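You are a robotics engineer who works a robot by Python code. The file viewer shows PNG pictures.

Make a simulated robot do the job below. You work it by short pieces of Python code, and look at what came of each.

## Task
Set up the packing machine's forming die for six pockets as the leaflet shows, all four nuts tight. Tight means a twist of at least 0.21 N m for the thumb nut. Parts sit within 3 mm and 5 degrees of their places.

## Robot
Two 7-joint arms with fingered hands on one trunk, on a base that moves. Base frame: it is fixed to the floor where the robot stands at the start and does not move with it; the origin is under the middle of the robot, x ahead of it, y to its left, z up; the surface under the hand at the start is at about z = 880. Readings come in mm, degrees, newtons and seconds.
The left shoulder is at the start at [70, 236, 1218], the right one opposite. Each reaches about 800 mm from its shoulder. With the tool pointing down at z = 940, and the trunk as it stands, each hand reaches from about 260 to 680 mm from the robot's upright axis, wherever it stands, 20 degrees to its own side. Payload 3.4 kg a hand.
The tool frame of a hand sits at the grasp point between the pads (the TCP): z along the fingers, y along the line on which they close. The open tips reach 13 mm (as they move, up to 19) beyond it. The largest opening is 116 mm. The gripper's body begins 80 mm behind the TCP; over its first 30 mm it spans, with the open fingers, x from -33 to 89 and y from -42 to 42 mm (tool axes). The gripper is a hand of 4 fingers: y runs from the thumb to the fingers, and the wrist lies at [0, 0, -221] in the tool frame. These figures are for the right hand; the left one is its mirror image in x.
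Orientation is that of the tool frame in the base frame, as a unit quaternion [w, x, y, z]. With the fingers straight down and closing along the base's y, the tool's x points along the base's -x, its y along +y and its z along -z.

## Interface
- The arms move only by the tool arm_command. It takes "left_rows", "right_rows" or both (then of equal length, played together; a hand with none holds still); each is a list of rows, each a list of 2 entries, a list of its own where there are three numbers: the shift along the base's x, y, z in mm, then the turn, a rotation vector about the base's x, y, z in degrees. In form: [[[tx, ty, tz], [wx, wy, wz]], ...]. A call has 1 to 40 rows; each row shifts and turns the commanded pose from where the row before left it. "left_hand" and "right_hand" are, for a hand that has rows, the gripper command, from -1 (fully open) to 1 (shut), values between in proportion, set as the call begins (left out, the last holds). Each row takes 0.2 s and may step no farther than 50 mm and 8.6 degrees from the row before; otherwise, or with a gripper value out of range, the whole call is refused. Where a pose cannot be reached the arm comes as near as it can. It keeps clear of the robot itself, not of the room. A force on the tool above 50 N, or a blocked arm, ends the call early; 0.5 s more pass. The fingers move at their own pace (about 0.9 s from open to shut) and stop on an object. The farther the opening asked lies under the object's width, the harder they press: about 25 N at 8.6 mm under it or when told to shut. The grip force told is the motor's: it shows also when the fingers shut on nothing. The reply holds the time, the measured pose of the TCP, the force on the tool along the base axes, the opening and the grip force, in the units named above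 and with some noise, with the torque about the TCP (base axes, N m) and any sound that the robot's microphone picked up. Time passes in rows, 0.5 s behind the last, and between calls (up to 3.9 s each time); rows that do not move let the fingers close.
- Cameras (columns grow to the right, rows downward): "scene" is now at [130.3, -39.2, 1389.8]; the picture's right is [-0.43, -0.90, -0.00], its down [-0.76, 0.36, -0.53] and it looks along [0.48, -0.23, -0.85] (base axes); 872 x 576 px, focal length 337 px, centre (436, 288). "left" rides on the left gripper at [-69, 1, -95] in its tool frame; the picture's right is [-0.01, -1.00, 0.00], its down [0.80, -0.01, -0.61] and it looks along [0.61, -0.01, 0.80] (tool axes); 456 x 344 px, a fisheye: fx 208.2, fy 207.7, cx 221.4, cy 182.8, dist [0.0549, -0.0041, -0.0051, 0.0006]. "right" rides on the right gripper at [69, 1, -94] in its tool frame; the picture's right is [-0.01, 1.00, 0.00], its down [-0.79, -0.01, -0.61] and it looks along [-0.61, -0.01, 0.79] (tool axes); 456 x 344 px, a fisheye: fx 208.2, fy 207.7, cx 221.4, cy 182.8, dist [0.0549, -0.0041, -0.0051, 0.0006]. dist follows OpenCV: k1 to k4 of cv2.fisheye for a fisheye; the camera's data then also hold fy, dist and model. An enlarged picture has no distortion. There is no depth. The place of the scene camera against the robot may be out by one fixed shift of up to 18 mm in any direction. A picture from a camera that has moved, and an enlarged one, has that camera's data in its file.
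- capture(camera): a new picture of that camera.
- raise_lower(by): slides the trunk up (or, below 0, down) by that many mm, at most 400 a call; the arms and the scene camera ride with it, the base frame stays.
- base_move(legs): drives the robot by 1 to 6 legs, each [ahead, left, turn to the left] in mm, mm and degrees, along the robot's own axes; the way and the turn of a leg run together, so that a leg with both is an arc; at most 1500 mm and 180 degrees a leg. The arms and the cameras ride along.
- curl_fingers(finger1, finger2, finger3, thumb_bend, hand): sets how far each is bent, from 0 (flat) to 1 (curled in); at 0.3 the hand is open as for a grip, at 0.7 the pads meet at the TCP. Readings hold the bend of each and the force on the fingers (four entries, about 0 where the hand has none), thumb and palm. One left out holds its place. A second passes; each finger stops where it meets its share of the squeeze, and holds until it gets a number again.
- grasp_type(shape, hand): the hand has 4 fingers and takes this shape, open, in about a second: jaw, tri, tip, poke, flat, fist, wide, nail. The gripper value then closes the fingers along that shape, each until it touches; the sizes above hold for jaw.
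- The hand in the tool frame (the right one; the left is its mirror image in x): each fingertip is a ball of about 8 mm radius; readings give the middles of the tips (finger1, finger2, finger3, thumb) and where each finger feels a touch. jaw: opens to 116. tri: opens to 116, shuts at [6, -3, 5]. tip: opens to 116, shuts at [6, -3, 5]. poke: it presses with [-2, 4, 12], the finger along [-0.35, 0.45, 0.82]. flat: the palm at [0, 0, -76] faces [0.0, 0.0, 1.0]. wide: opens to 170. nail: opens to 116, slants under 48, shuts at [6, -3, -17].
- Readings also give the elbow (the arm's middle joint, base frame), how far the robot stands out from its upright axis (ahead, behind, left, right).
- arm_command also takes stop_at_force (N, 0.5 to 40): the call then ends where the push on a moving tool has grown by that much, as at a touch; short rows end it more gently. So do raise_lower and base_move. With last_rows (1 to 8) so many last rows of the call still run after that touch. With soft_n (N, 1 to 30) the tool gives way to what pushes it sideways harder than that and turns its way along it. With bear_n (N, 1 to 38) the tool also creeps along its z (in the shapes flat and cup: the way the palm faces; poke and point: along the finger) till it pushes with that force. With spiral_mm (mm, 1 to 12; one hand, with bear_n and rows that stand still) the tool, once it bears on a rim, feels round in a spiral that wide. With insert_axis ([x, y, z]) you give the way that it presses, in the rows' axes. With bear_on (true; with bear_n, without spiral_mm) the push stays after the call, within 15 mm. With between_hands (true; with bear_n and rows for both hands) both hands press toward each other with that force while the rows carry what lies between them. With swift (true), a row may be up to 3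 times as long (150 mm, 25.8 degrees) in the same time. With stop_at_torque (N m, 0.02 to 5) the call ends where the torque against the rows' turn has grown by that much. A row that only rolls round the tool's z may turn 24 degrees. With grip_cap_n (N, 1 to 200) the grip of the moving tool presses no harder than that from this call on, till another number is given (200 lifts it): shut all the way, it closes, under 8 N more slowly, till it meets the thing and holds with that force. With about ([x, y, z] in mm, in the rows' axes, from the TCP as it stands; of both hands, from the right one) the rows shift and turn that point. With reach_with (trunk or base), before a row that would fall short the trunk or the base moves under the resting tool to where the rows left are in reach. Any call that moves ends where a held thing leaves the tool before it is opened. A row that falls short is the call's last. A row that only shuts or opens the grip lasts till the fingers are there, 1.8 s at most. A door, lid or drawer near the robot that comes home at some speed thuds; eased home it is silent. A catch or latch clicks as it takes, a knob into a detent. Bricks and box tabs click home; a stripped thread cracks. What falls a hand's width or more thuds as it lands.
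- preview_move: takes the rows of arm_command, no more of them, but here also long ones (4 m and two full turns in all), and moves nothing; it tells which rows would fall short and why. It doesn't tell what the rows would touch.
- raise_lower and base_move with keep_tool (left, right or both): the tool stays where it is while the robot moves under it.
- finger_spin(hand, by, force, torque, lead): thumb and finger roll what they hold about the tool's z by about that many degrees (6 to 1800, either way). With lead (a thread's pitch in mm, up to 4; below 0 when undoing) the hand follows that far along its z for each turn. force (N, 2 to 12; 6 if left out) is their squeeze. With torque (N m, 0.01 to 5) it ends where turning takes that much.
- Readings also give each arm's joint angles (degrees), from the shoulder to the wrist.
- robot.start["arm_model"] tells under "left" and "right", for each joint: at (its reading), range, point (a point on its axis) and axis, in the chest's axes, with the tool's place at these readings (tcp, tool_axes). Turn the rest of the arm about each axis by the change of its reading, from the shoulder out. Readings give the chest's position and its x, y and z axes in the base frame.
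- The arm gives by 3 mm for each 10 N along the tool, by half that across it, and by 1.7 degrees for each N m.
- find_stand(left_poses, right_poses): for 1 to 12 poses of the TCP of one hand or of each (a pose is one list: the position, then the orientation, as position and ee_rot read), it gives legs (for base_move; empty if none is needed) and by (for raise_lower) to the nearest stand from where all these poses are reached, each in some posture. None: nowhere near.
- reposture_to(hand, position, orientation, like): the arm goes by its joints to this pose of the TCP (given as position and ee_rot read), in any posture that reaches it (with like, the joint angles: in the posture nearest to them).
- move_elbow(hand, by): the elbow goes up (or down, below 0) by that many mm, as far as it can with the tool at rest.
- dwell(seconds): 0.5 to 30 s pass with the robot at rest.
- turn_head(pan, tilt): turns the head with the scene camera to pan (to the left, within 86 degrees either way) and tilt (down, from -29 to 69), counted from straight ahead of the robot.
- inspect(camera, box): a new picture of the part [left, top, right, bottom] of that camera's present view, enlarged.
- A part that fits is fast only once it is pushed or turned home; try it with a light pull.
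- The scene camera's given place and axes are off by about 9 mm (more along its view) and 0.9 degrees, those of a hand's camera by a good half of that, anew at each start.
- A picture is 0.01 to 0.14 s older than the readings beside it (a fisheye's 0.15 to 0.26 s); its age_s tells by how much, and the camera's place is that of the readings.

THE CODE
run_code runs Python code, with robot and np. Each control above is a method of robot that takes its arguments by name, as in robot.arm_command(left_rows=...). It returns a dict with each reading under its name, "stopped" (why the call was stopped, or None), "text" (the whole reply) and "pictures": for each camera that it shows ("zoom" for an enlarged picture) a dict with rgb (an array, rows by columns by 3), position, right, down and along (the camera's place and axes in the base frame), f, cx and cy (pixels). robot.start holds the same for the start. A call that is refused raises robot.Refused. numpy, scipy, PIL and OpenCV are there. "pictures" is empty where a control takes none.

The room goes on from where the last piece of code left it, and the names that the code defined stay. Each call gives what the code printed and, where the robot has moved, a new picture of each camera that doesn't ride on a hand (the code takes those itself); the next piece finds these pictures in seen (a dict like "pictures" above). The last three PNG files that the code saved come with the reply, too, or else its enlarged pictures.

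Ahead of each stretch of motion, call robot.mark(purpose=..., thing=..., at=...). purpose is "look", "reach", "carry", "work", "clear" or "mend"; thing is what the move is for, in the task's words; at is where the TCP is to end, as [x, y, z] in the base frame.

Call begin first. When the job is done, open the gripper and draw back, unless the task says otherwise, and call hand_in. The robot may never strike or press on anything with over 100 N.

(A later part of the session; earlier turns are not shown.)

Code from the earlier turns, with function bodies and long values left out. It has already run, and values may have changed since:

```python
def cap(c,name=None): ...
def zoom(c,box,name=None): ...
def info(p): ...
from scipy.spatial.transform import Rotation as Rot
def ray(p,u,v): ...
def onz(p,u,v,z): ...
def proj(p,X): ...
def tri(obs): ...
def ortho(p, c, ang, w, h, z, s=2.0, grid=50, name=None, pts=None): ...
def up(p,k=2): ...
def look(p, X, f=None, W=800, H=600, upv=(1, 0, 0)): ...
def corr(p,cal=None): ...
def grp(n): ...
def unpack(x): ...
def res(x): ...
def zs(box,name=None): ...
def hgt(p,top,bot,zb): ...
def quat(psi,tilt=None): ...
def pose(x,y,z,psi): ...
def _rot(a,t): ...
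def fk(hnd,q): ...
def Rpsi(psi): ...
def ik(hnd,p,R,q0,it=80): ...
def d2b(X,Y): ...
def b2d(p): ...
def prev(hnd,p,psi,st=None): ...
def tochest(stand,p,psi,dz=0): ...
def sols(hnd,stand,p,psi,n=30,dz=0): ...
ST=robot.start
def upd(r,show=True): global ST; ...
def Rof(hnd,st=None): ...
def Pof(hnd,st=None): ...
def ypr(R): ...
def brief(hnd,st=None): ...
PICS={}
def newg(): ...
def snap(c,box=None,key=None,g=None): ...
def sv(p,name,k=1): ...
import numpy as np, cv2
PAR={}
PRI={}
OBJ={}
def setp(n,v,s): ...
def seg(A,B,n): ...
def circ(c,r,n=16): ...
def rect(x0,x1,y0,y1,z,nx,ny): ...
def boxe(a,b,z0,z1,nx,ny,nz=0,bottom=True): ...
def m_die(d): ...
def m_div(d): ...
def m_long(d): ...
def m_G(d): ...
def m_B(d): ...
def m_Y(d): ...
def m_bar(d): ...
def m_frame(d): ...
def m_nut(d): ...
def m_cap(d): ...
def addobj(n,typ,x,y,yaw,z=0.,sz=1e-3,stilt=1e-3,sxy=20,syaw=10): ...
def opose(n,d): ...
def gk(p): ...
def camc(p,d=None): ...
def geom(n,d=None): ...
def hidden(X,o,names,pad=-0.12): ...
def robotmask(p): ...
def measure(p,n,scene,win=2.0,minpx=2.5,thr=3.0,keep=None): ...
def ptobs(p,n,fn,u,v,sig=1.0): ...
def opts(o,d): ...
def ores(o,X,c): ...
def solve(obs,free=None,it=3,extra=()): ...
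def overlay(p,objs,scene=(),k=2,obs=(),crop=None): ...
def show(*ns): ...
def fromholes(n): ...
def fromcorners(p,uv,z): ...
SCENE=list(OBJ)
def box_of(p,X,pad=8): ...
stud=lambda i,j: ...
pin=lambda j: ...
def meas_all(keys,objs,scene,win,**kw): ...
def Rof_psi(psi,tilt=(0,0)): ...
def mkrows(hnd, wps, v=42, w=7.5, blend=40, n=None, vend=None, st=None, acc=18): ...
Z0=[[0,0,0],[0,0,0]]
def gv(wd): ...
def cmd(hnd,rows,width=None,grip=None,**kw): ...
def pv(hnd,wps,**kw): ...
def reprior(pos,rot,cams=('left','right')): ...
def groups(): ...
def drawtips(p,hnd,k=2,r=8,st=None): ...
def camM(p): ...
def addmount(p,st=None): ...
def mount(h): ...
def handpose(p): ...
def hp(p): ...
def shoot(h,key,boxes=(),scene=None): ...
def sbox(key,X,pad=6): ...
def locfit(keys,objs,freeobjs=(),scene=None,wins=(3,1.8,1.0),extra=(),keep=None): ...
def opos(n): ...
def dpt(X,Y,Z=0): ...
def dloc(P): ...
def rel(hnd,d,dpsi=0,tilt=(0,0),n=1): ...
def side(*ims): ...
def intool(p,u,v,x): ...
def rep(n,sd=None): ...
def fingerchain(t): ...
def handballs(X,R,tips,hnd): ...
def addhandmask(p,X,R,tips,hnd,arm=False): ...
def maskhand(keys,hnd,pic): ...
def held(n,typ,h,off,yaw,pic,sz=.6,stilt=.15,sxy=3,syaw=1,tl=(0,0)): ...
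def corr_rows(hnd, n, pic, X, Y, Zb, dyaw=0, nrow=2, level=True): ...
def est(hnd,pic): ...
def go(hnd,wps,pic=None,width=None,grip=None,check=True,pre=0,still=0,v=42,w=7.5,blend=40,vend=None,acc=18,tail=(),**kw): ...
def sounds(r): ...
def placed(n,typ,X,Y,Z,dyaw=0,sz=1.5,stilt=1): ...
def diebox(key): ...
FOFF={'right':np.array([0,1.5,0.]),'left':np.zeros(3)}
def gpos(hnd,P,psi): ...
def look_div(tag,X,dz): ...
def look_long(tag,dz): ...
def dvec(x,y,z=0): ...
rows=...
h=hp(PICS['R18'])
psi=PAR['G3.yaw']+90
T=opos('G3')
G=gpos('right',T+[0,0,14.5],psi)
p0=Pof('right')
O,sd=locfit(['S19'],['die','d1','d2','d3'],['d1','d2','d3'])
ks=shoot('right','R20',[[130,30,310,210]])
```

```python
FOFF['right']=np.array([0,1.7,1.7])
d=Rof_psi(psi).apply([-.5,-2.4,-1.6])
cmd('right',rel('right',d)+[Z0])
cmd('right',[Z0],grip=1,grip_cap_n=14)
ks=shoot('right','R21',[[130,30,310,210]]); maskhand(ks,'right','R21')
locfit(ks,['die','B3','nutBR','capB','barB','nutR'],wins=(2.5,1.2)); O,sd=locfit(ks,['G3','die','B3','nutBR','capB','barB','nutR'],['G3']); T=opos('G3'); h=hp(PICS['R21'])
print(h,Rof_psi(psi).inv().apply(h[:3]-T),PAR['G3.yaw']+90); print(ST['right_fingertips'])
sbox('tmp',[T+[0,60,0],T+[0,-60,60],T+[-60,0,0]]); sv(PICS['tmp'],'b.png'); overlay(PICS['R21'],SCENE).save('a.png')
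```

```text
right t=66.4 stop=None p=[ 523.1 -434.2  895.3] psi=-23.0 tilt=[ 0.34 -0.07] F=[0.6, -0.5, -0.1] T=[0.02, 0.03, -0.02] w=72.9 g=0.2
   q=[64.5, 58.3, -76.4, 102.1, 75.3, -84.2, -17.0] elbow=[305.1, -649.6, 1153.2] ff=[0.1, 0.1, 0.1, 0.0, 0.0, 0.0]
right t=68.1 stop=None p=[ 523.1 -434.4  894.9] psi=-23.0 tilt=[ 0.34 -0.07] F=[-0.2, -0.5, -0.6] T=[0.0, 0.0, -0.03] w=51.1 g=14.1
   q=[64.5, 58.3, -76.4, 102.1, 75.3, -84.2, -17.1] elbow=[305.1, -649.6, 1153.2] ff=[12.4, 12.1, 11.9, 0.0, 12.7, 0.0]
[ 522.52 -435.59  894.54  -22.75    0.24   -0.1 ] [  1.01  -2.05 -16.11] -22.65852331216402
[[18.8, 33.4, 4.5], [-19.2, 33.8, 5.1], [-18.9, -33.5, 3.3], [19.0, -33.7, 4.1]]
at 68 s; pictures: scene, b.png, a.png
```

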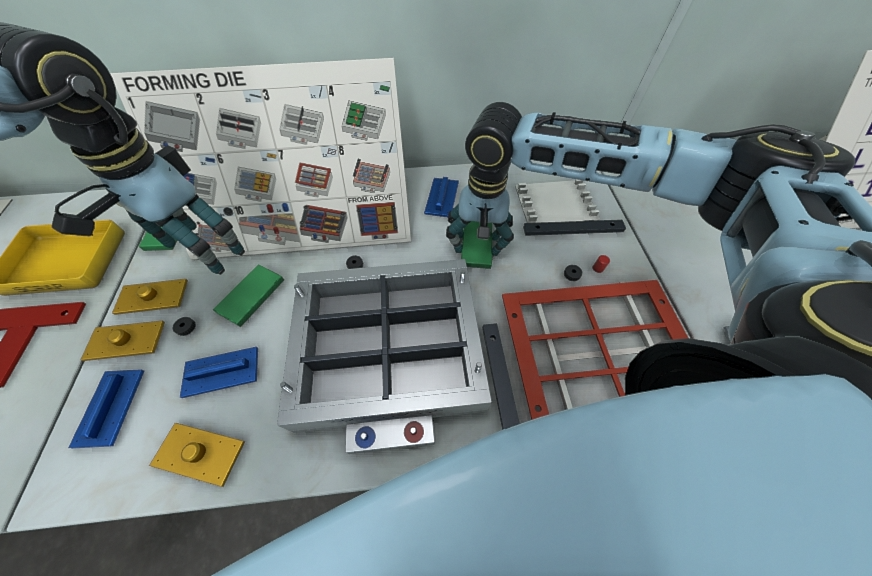

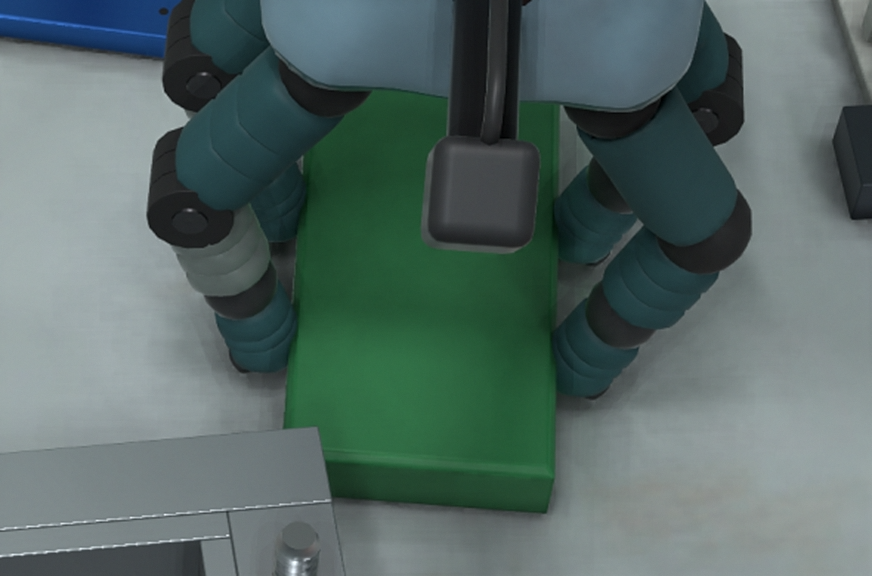

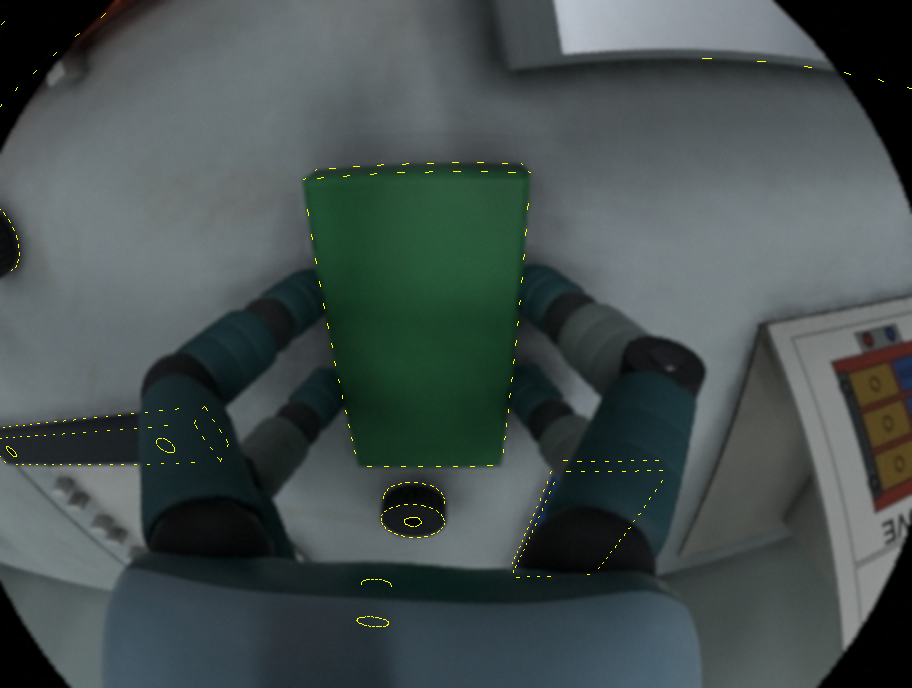

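```python
SRC5=r'''
INH={}
def set_inh(hnd,n,pic):
    X,R=handpose(PICS[pic]); Ro,to=opose(n,PAR.get); INH[hnd]=(OBJ[n],R.inv()*Rot.from_matrix(Ro),R.inv().apply(to-X))
def put_held(n,hnd,pic,sxy=1.5,sz=.6,stilt=.7,syaw=1):
    typ,Ri,ti=INH[hnd]; X,R=handpose(PICS[pic]); Ro=R*Ri; c=X+R.apply(ti); M=Ro.as_matrix(); yaw=np.degrees(np.arctan2(M[1,0]-M[0,1],M[0,0]+M[1,1]))
    t=np.degrees((Ro*Rot.from_euler('z',-yaw,degrees=True)).as_rotvec())
    addobj(n,typ,c[0],c[1],yaw,z=c[2]-PAR['table'],sz=sz,stilt=stilt,sxy=sxy,syaw=syaw); setp(n+'.rx',t[0],stilt); setp(n+'.ry',t[1],stilt)
def hand_for(hnd,P,yaw,near):
    # hand pose (x,y,z,psi,tx,ty) that puts the held thing level at P with this yaw (mod 180), psi near 'near'
    typ,Ri,ti=INH[hnd]; best=None
    for k in (0,180):
        R=Rot.from_euler('z',yaw+k,degrees=True)*Ri.inv(); ps,t=ypr(R); ps+=360*round((near-ps)/360)
        if best is None or abs(ps-near)<abs(best[3]-near): best=np.r_[np.array(P)-R.apply(ti),ps,t]
    return best
def face(n,sgn,along,at):
    # die-frame coordinate of a divider's top edge on its side sgn, at the place 'at' along it
    Ro,to=opose(n,PAR.get); A=[dloc(Ro@np.array([s*PAR['div.t']/2,y,PAR['div.h']])+to) for s in(-1,1) for y in(-50,50)]
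    i,j=(0,1) if along=='Y' else (1,0)
    v=[np.interp(0,[0,1],[0,0])+a[i]+(b[i]-a[i])*(at-a[j])/(b[j]-a[j]) for a,b in (A[:2],A[2:])]
    return max(v) if sgn>0 else min(v)
def pocket(row,col):
    Y0=col*59; X0=row*66
    x1=PAR['die.ia'] if row==1 else face('d1' if row==0 else 'd2',-1,'Y',Y0)
    x0=-PAR['die.ia'] if row==-1 else face('d1' if row==1 else 'd2',1,'Y',Y0)
    y1=PAR['die.ib'] if col==1 else face('d3',-1,'X',X0); y0=-PAR['die.ib'] if col==-1 else face('d3',1,'X',X0)
    return (x0+x1)/2,(y0+y1)/2,x1-x0,y1-y0
def look_pocket(hnd,tag,row,col,freed=True,boxes=([110,20,330,200],[140,150,300,290]),wins=(2.5,1.5,.8)):
    k0=hnd[0].upper()+tag; ks=shoot(hnd,k0,boxes); X,Y=row*66,col*59
    ks+=[diebox('S'+tag),sbox('S'+tag+'p',[dpt(X+i*40,Y+j*68,60) for i in(-1,1) for j in(-1,1)])]
    put_held('H',hnd,k0); maskhand(ks,hnd,k0); ds=['d1','d2','d3']
    locfit(ks,['die']+ds,scene=SCENE+['H'],wins=(2.5,1.5)); put_held('H',hnd,k0)
    O,sd=locfit(ks,['die','H']+ds,['H']+(ds if freed else []),scene=SCENE+['H'],wins=wins); rep('H',sd); pk=pocket(row,col); e=dloc(opos('H'))
    print('pocket',np.array(pk),'off',e[:2]-pk[:2],'hand',dloc(hp(PICS[k0])[:3]),hp(PICS[k0])[3:]); set_inh(hnd,'H',k0); print('in hand',INH[hnd][2],'d',[dloc(opos(n)) for n in ds])
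    side(overlay(PICS[k0+'_0'],['die','H']+ds,obs=O),overlay(PICS[k0+'_1'],['die','H']+ds,obs=O)).save('a.png')
    overlay(PICS['S'+tag+'p'],['die','H']+ds,k=1).save('b.png'); return k0,pk,O
'''
exec(SRC5); open('pocketlib.py','w').write(SRC5)
placed('d1','div',33.3,0,14.3,sz=.6,stilt=.3); placed('d2','div',-32.7,0,14.3,sz=.6,stilt=.3); placed('d3','long',0,-.1,14.3,90,sz=.6,stilt=.3)
for n in ('d1','d2','d3'):
    for k,s in (('x',.5),('y',.5),('yaw',.2)): PRI[n+'.'+k]=(PAR[n+'.'+k],s)
set_inh('right','G3','R21'); SCENE.remove('G3')
W=hand_for('right',dpt(.3,59,PAR['die.H']+7),PAR['die.yaw'],-101); print(W)
robot.mark(purpose='carry',thing='green spacer',at=(W[:3]-[0,0,10]).tolist())
go('right',[(h[0],h[1],995,h[3]),(W[0],W[1],995,*W[3:]),tuple(W)],pic='R21',blend=[30,25],vend=8,still=2)
k0,pk,O=look_pocket('right','22',0,1)
```

```text
[ 381.89 -163.31  958.78 -101.43   -0.05   -0.25]
right t=72.5 stop=None p=[ 382.  -163.5  957.8] psi=-101.4 tilt=[-0.18 -0.15] F=[-0.6, 0.4, -1.4] T=[0.03, 0.02, -0.01] w=51.1 g=13.8
   q=[73.1, 16.0, -81.8, 108.4, 75.1, -98.4, 108.9] elbow=[387.3, -461.1, 1143.8] ff=[12.5, 12.1, 12.0, 0.0, 12.6, 0.0]
H in die [-1.32 58.95 63.86] dyaw 180.07 rx -0.44 ry 0.11 sd [np.float64(0.08), np.float64(0.07), np.float64(0.16), np.float64(0.09), np.float64(0.18), np.float64(0.24)]
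pocket [  0.41  58.89  58.08 110.47] off [-1.73  0.05] hand [-3.46 60.36 79.65] [-101.55   -0.18   -0.27]
in hand [-1.37  2.05 15.81] d [array([33.4 ,  0.  , 14.67]), array([-32.56,  -0.  ,  14.56]), array([ 0.64, -0.36, 15.2 ])]
at 72 s; pictures: scene, a.png, b.png
```

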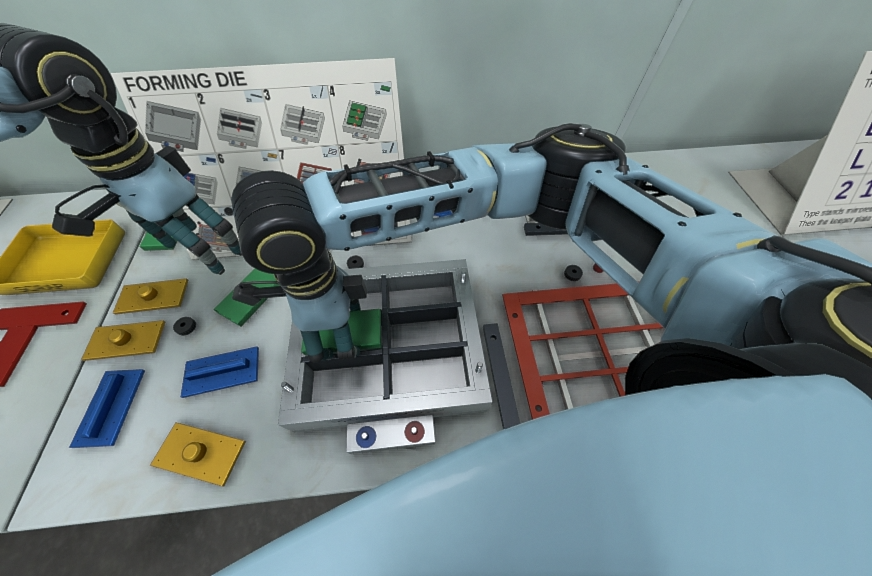

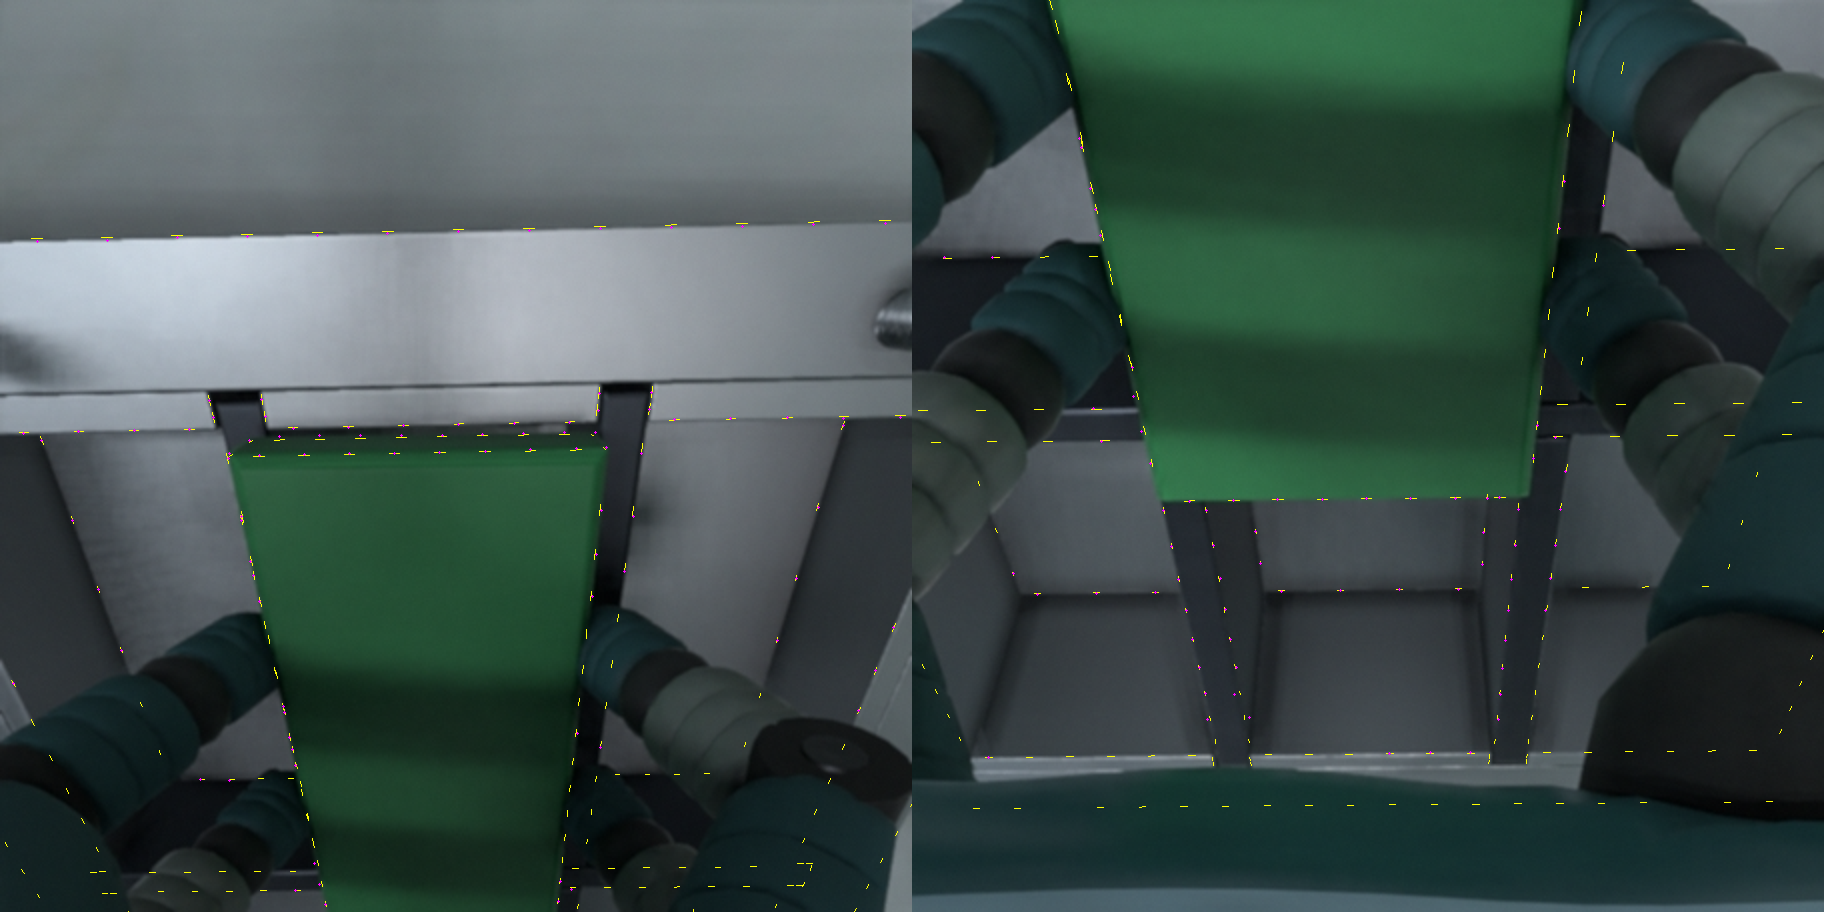

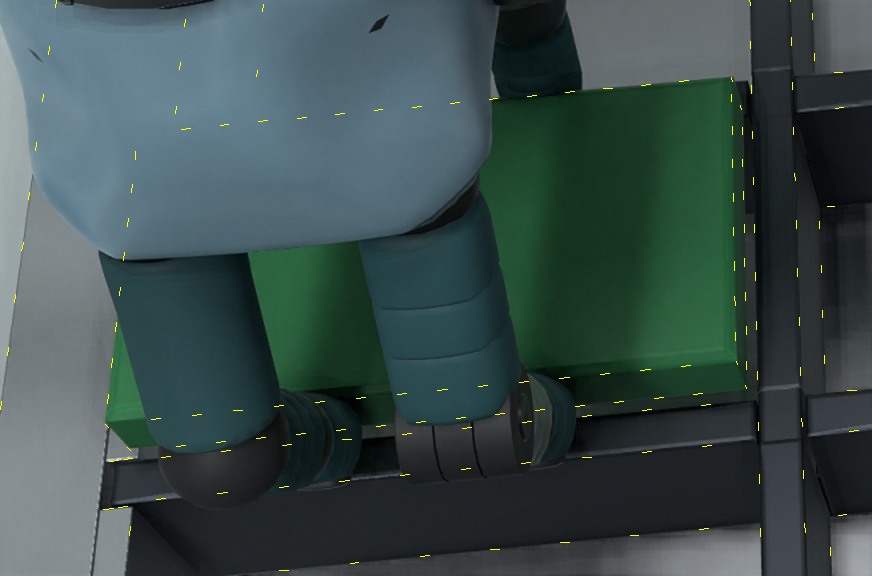

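```python
cmd('right',corr_rows('right','H',k0,pk[0],pk[1],PAR['die.H']+1.5,level=False)+[Z0]*2)
k0,pk,O=look_pocket('right','23',0,1)
```

```text
corr [ 1.69 -0.39 -5.11] [ 0.    0.   -0.07]
right t=73.3 stop=None p=[ 383.4 -163.1  954.3] psi=-101.4 tilt=[-0.25 -0.06] F=[-0.2, -0.6, -1.7] T=[-0.03, 0.0, -0.01] w=51.1 g=14.2
   q=[72.7, 16.0, -82.2, 107.9, 74.5, -97.9, 108.4] elbow=[388.3, -464.1, 1142.3] ff=[12.5, 12.1, 11.9, 0.0, 12.7, 0.0]
H in die [ 0.49 58.69 59.31] dyaw 179.93 rx -0.24 ry -0.08 sd [np.float64(0.08), np.float64(0.07), np.float64(0.16), np.float64(0.08), np.float64(0.18), np.float64(0.25)]
pocket [  0.42  58.84  57.84 110.57] off [ 0.08 -0.16] hand [-1.51 59.69 74.65] [-101.57   -0.22   -0.29]
in hand [-0.95  1.92 15.35] d [array([33.25,  0.26, 14.85]), array([-32.56,  -0.  ,  14.63]), array([ 1.06, -0.47, 15.13])]
at 73 s; pictures: scene, a.png, b.png
```

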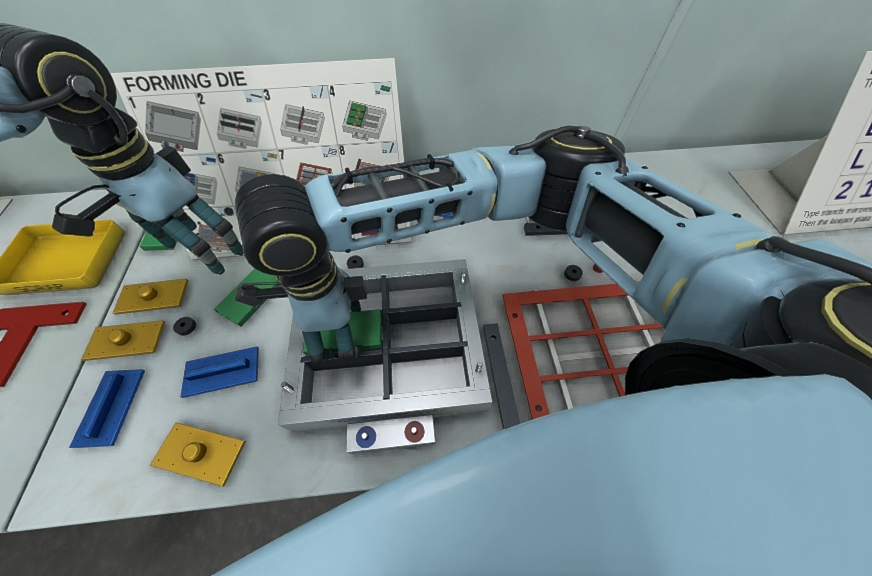

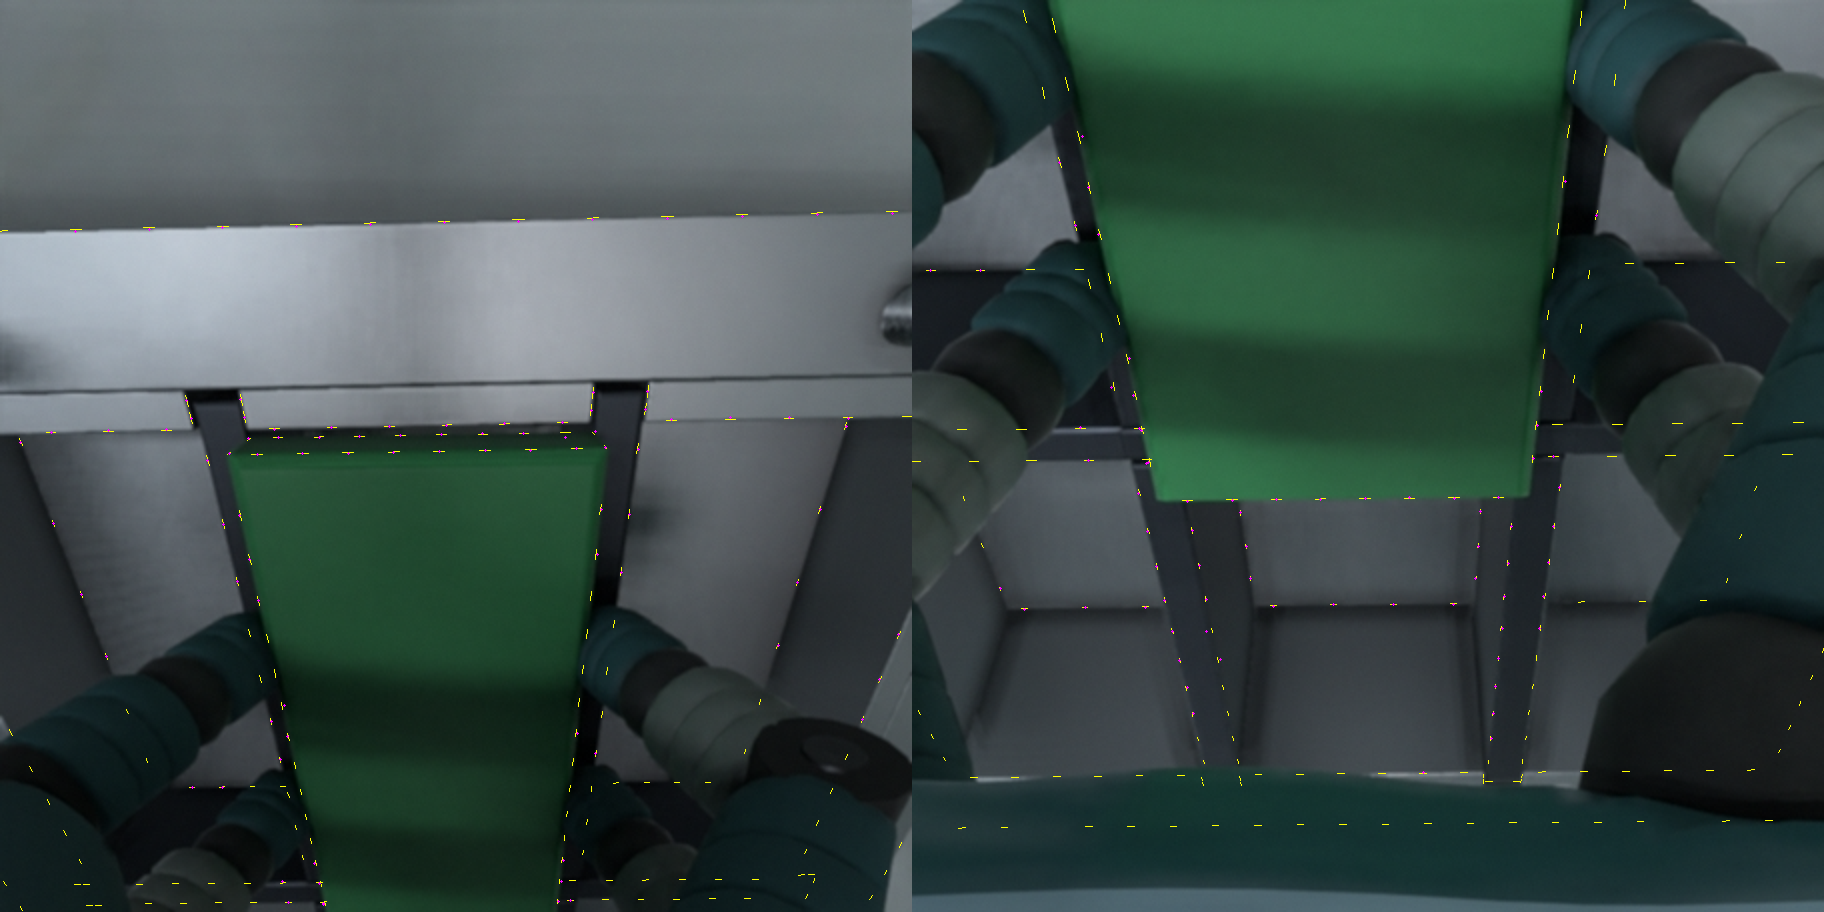

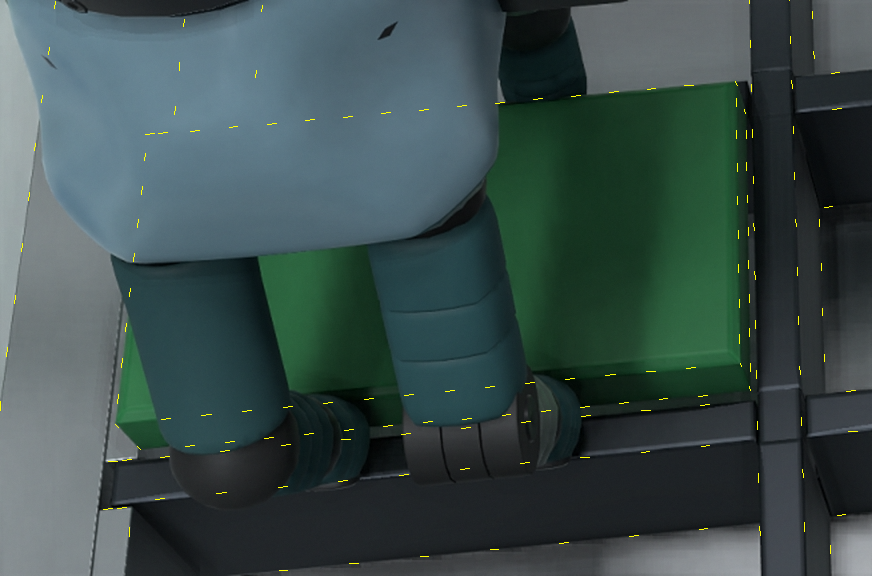

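```python
cmd('right',[[[0,0,-1.3],[0,0,0]]]*6,stop_at_force=4)
k0,pk,O=look_pocket('right','24',0,1)
```

```text
right t=74.8 stop=stopped in row 5 (right hand): the force on the tool changed by as much as was asked; the commanded pose now lies on the row's line, as far along as the tool got p=[ 383.1 -162.5  950.6] psi=-101.4 tilt=[-0.16  0.02] F=[-0.1, -0.6, -0.8] T=[0.01, 0.02, 0.0] w=51.2 g=13.9
   q=[72.5, 16.0, -82.3, 107.9, 74.3, -97.8, 108.4] elbow=[387.9, -466.1, 1142.5] ff=[13.1, 12.5, 12.3, 0.1, 13.8, 0.1]
H in die [ 0.84 59.14 57.86] dyaw 179.98 rx -0.26 ry -0.99 sd [np.float64(0.08), np.float64(0.07), np.float64(0.16), np.float64(0.08), np.float64(0.18), np.float64(0.27)]
pocket [  0.4   58.88  57.93 110.5 ] off [0.44 0.26] hand [-1.41 60.05 72.89] [-101.55   -0.08   -0.08]
in hand [-0.88  2.23 15.03] d [array([33.33,  0.  , 14.85]), array([-32.53,   0.  ,  14.66]), array([ 1.03, -0.44, 15.2 ])]
at 75 s; pictures: scene, a.png, b.png
```

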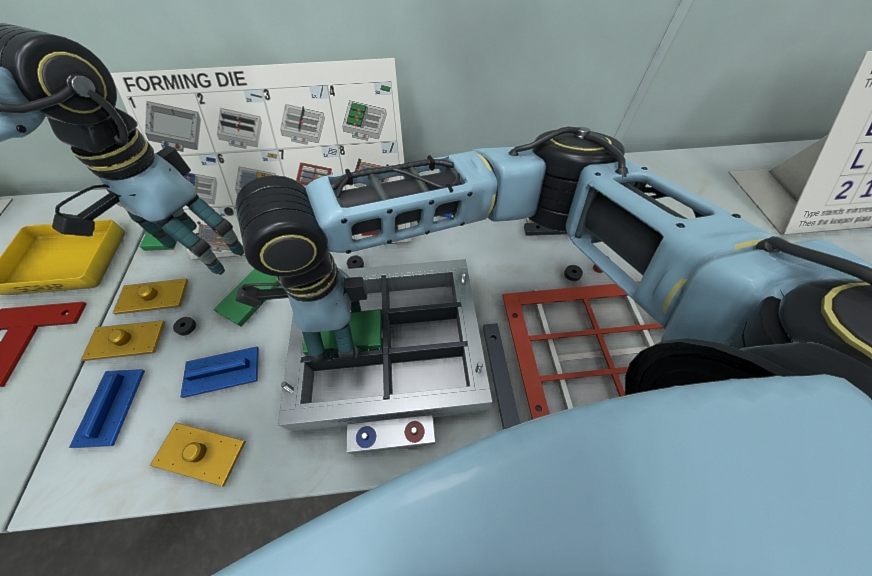

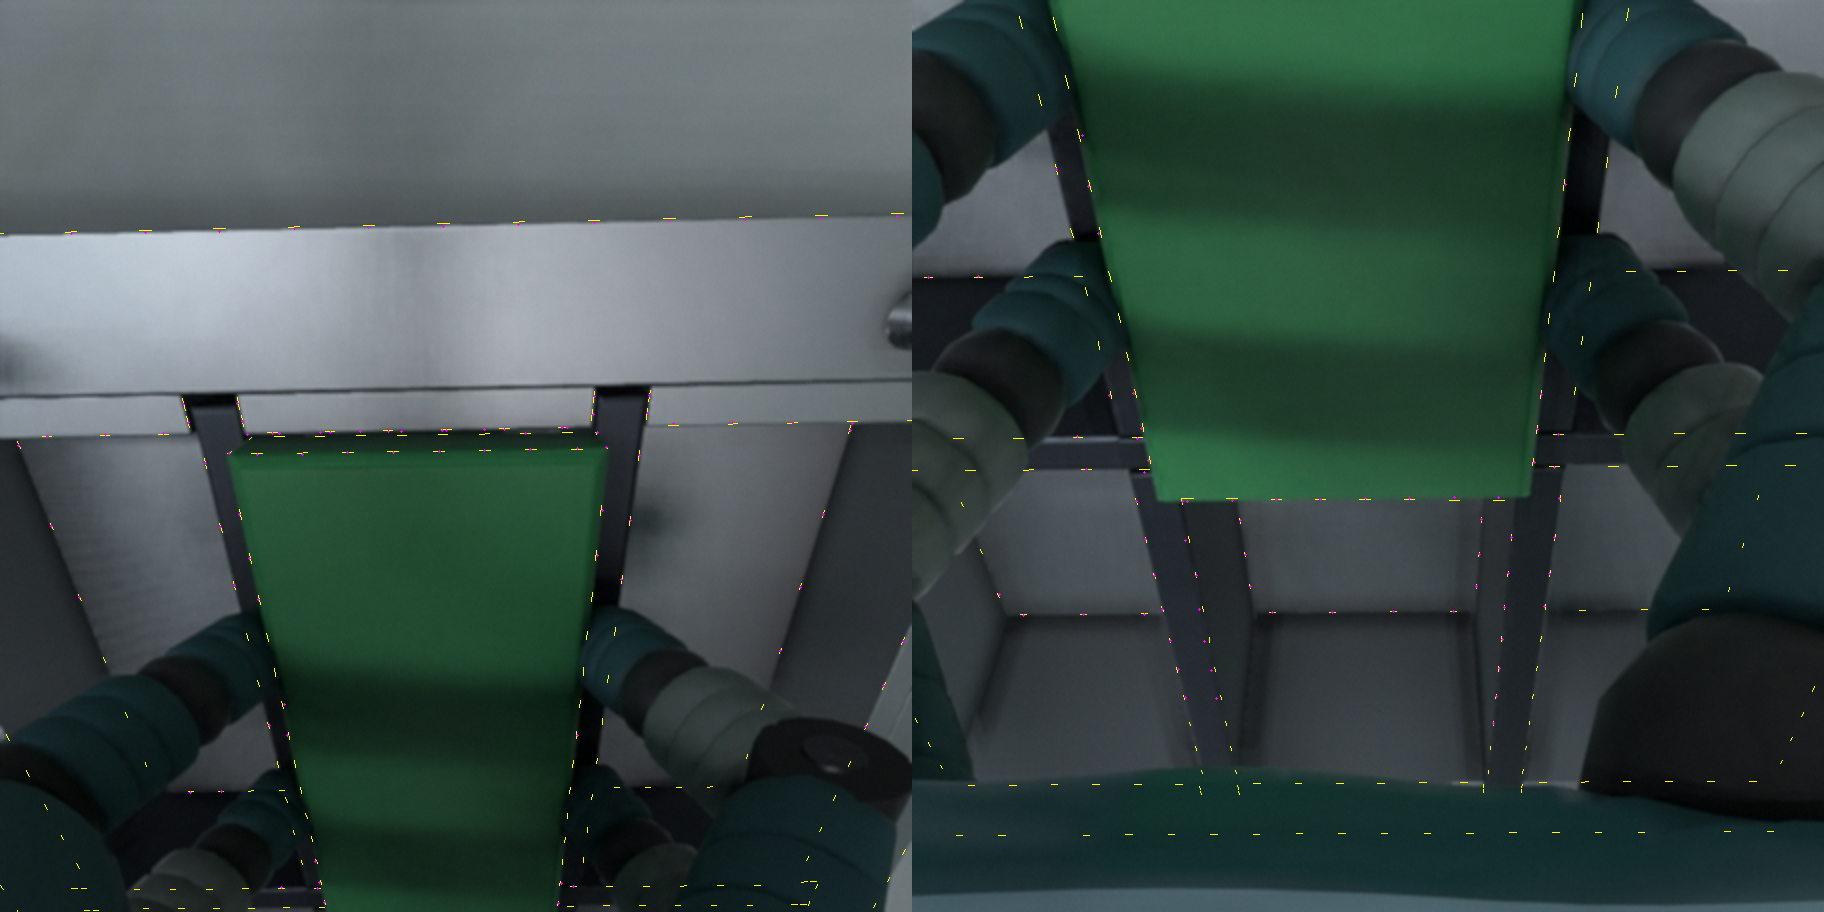

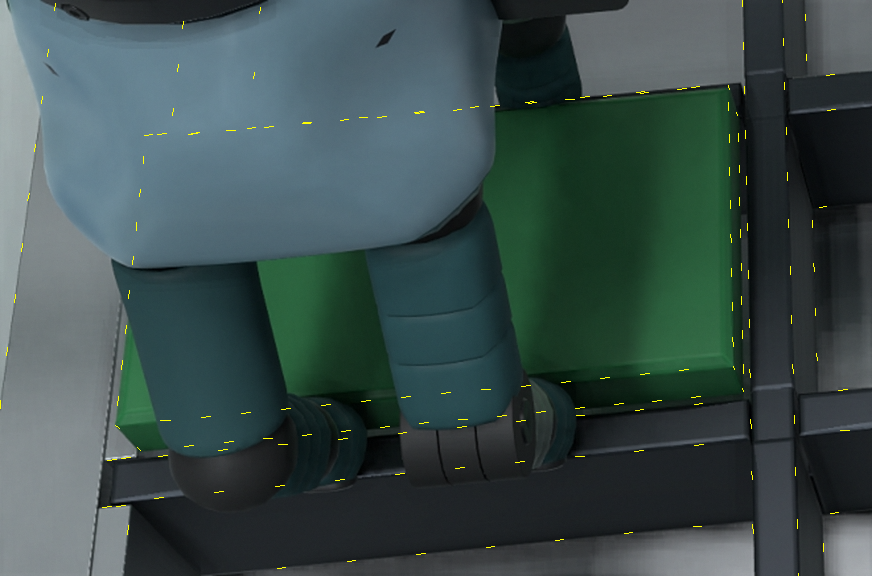

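```python
print(ST['text'])
sbox('tmp',[dpt(-36,30,57),dpt(-36,115,57),dpt(-20,115,80),dpt(-20,30,80)],pad=0); sv(PICS['tmp'],'a.png',2)
L=snap('left'); b=box_of(L,[dpt(-40,120,57),dpt(40,120,57),dpt(40,20,90),dpt(-40,20,90)]); print(b)
sv(snap('left',b),'b.png',2); sv(snap('right',[140,70,280,130]),'c.png',2)
```

```text
clock: 74.8
left_position: [534.4, -7.9, 1029.1]
left_ee_rot: [0.0, 0.923, -0.386, -0.003]
left_contact_force: [0.1, 0.0, -0.3]
left_wrist_torque: [0.02, -0.03, -0.03]
left_width: 80.3
left_gripper_force: 0.1
left_shape: jaw
left_bend: [0.43, 0.43, 0.43, 0.43]
left_finger forces: [0.0, 0.0, 0.1, 0.0, 0.1, 0.0]
left_fingertips: [[-19.0, 48.5, 5.5], [19.7, 47.9, 5.1], [19.3, -48.4, 5.4], [-18.1, -48.8, 6.0]]
left_joint angles: [112.4, 30.3, -116.2, 83.6, -68.9, 78.8, 84.0]
left_elbow: [286.3, 163.2, 1303.2]
right_position: [383.1, -162.5, 950.6]
right_ee_rot: [0.001, 0.774, 0.633, -0.001]
right_contact_force: [-0.1, -0.6, -0.8]
right_wrist_torque: [0.01, 0.02, 0.0]
right_width: 51.2
right_gripper_force: 13.9
right_shape: jaw
right_bend: [0.52, 0.52, 0.53, 0.52]
right_finger forces: [13.1, 12.5, 12.3, 0.1, 13.8, 0.1]
right_fingertips: [[18.8, 33.4, 4.5], [-19.2, 33.8, 5.1], [-18.9, -33.5, 3.3], [19.0, -33.7, 4.1]]
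right_touch: [[19.2, 28.7, 3.8], [-18.7, 29.7, 5.6], [-18.8, -28.8, 4.4], [19.1, -28.0, 5.2]]
right_joint angles: [72.5, 16.0, -82.3, 107.9, 74.3, -97.8, 108.4]
right_elbow: [387.9, -466.1, 1142.5]
right joints allow a turn about the tool's z of: [70.0, -280.0]
trunk travel left (down, up): [-727.0, 213.0]
robot x, y, heading: [24.5, -230.2, 6.9]
stands out: [605.0, 263.0, 428.0, 337.0]
chest position: [28.9, -224.1, 1219.5]
chest axes: [[0.9921, 0.1256, -0.0033], [-0.1256, 0.9921, -0.0005], [0.0032, 0.0009, 1.0]]
head pan, tilt: [-25.4, 57.7]
stopped in row 5 (right hand): the force on the tool changed by as much as was asked; the commanded pose now lies on the row's line, as far along as the tool got
[0, np.float64(78.34259025307382), np.float64(95.698125805398), np.float64(203.0624357683829)]
at 75 s; pictures: a.png, b.png, c.png
```

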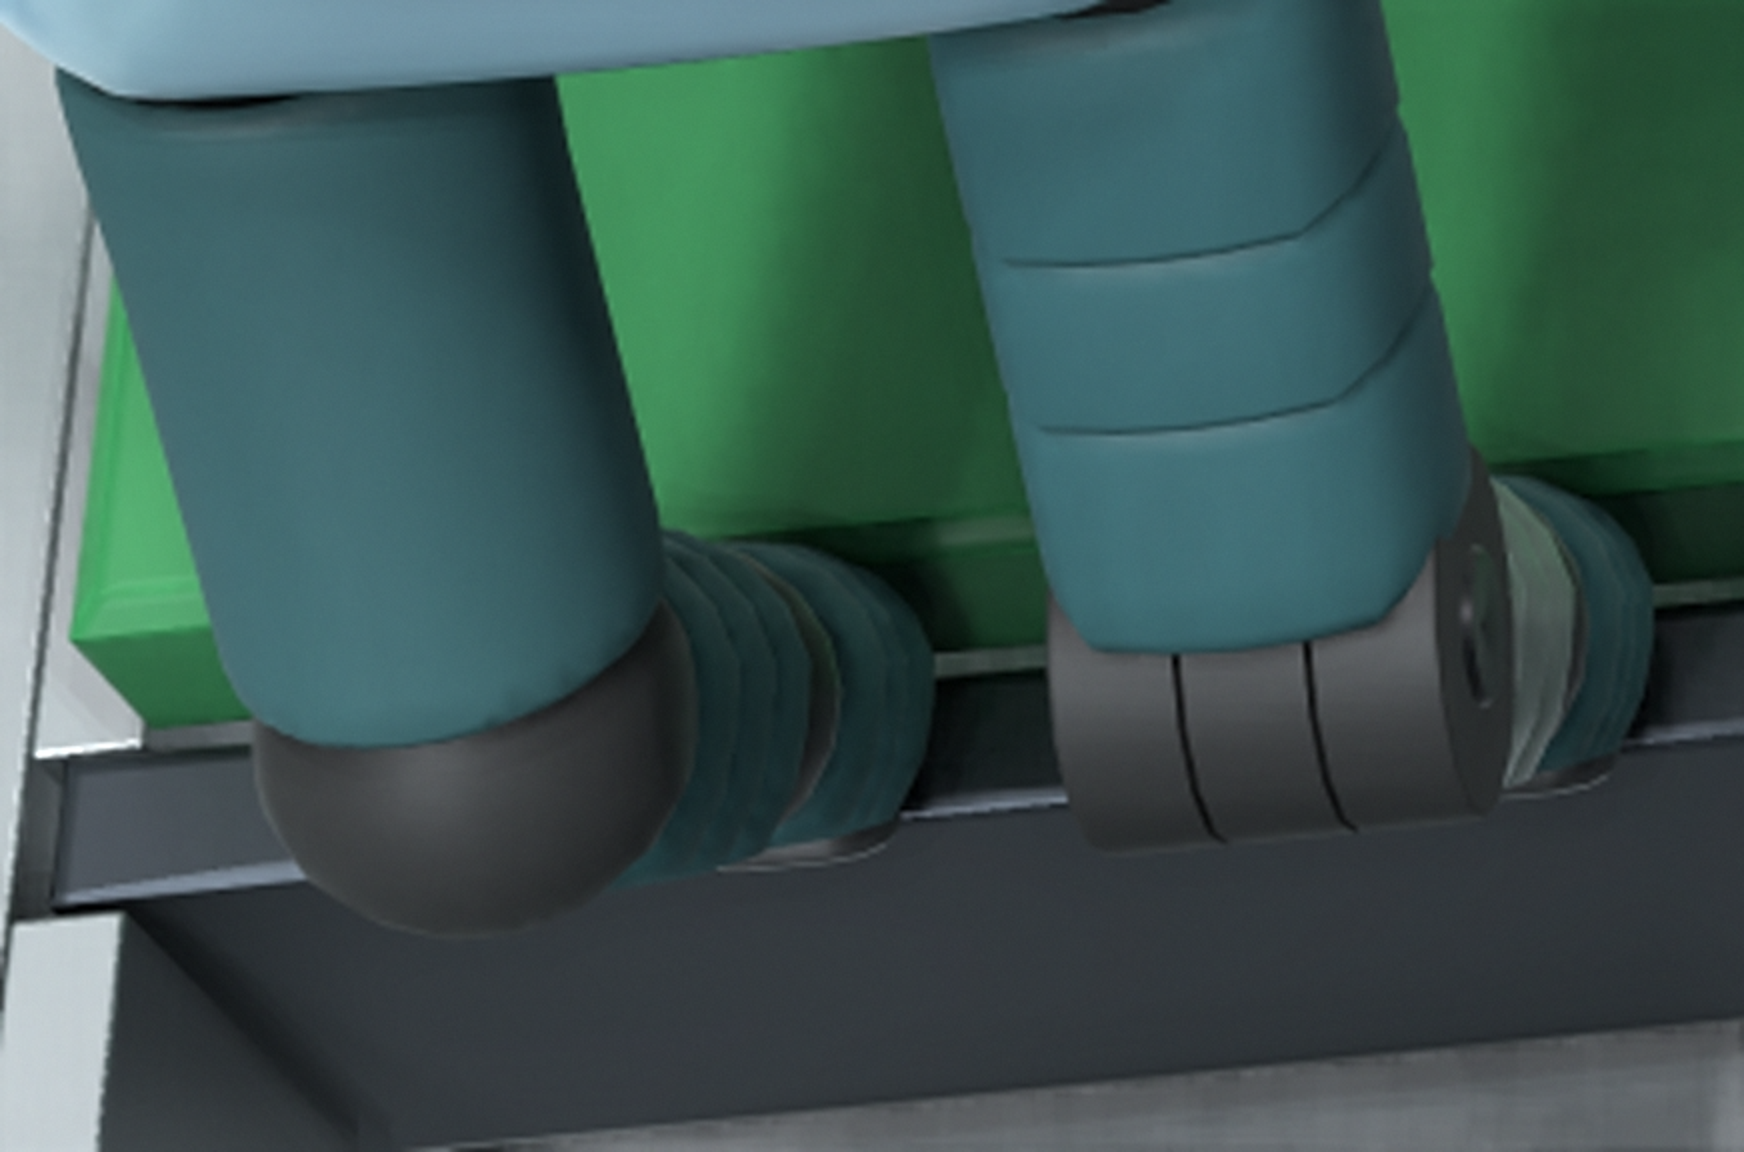

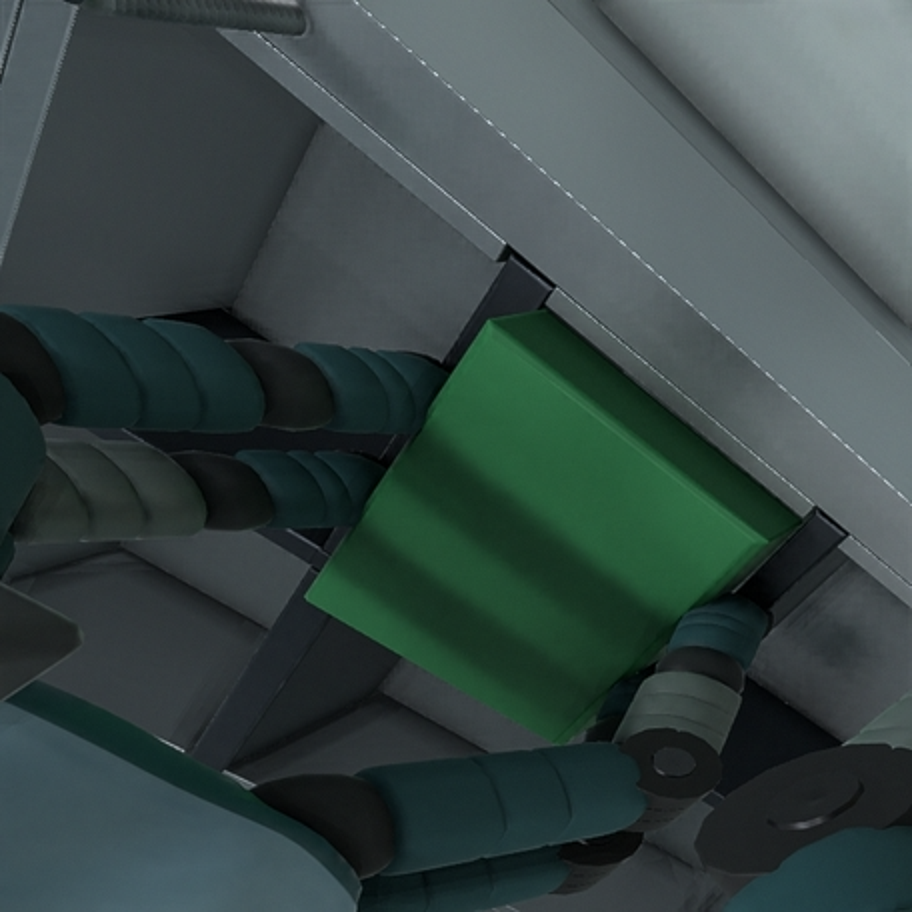

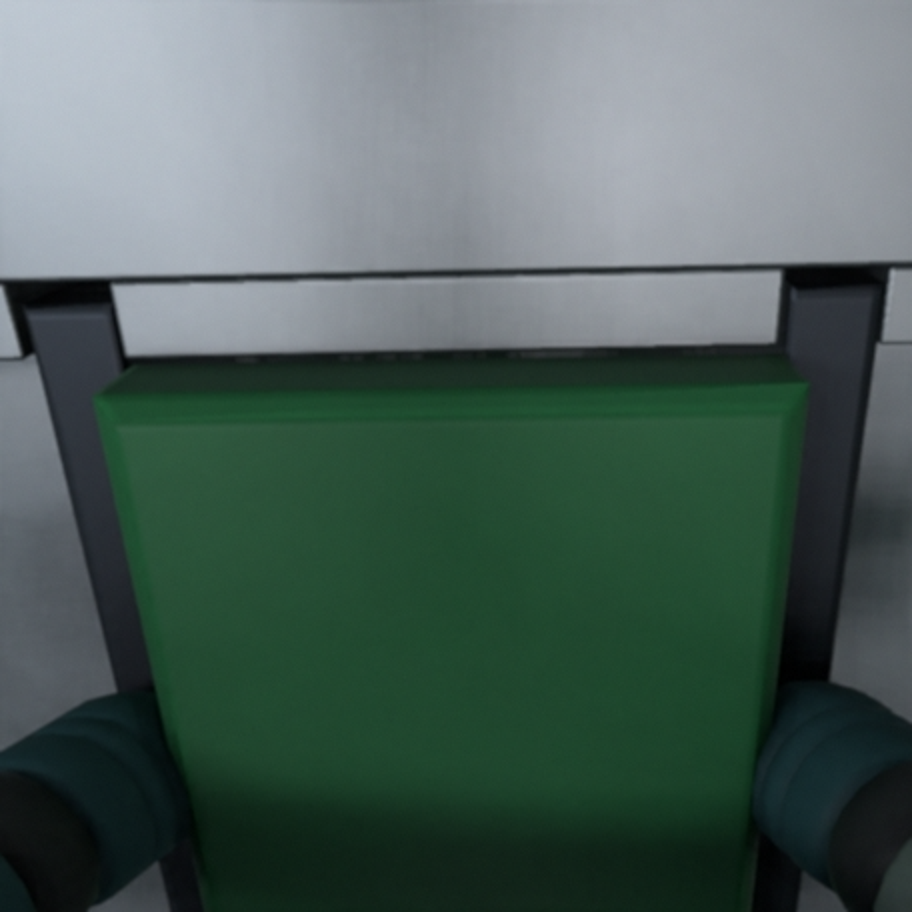

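```python
robot.mark(purpose='clear',thing='green spacer',at=(Pof('right')+[0,0,40]).tolist())
cmd('right',[Z0]*2,width=64)
ks=shoot('right','R25',[[110,20,330,240]]); sv(PICS['R25_0'],'a.png',2)
sbox('tmp',[dpt(i*40,59+j*68,60) for i in(-1,1) for j in(-1,1)]); sv(PICS['tmp'],'b.png')
```

```text
right t=76.0 stop=None p=[ 382.9 -162.4  950.9] psi=-101.4 tilt=[-0.25 -0.06] F=[-0.3, 0.5, 0.3] T=[-0.03, -0.03, -0.03] w=63.6 g=0.1
   q=[72.5, 16.0, -82.3, 107.9, 74.3, -97.8, 108.4] elbow=[387.9, -466.1, 1142.5] ff=[0.1, 0.0, 0.1, 0.0, 0.0, 0.0]
at 76 s; pictures: scene, a.png, b.png
```

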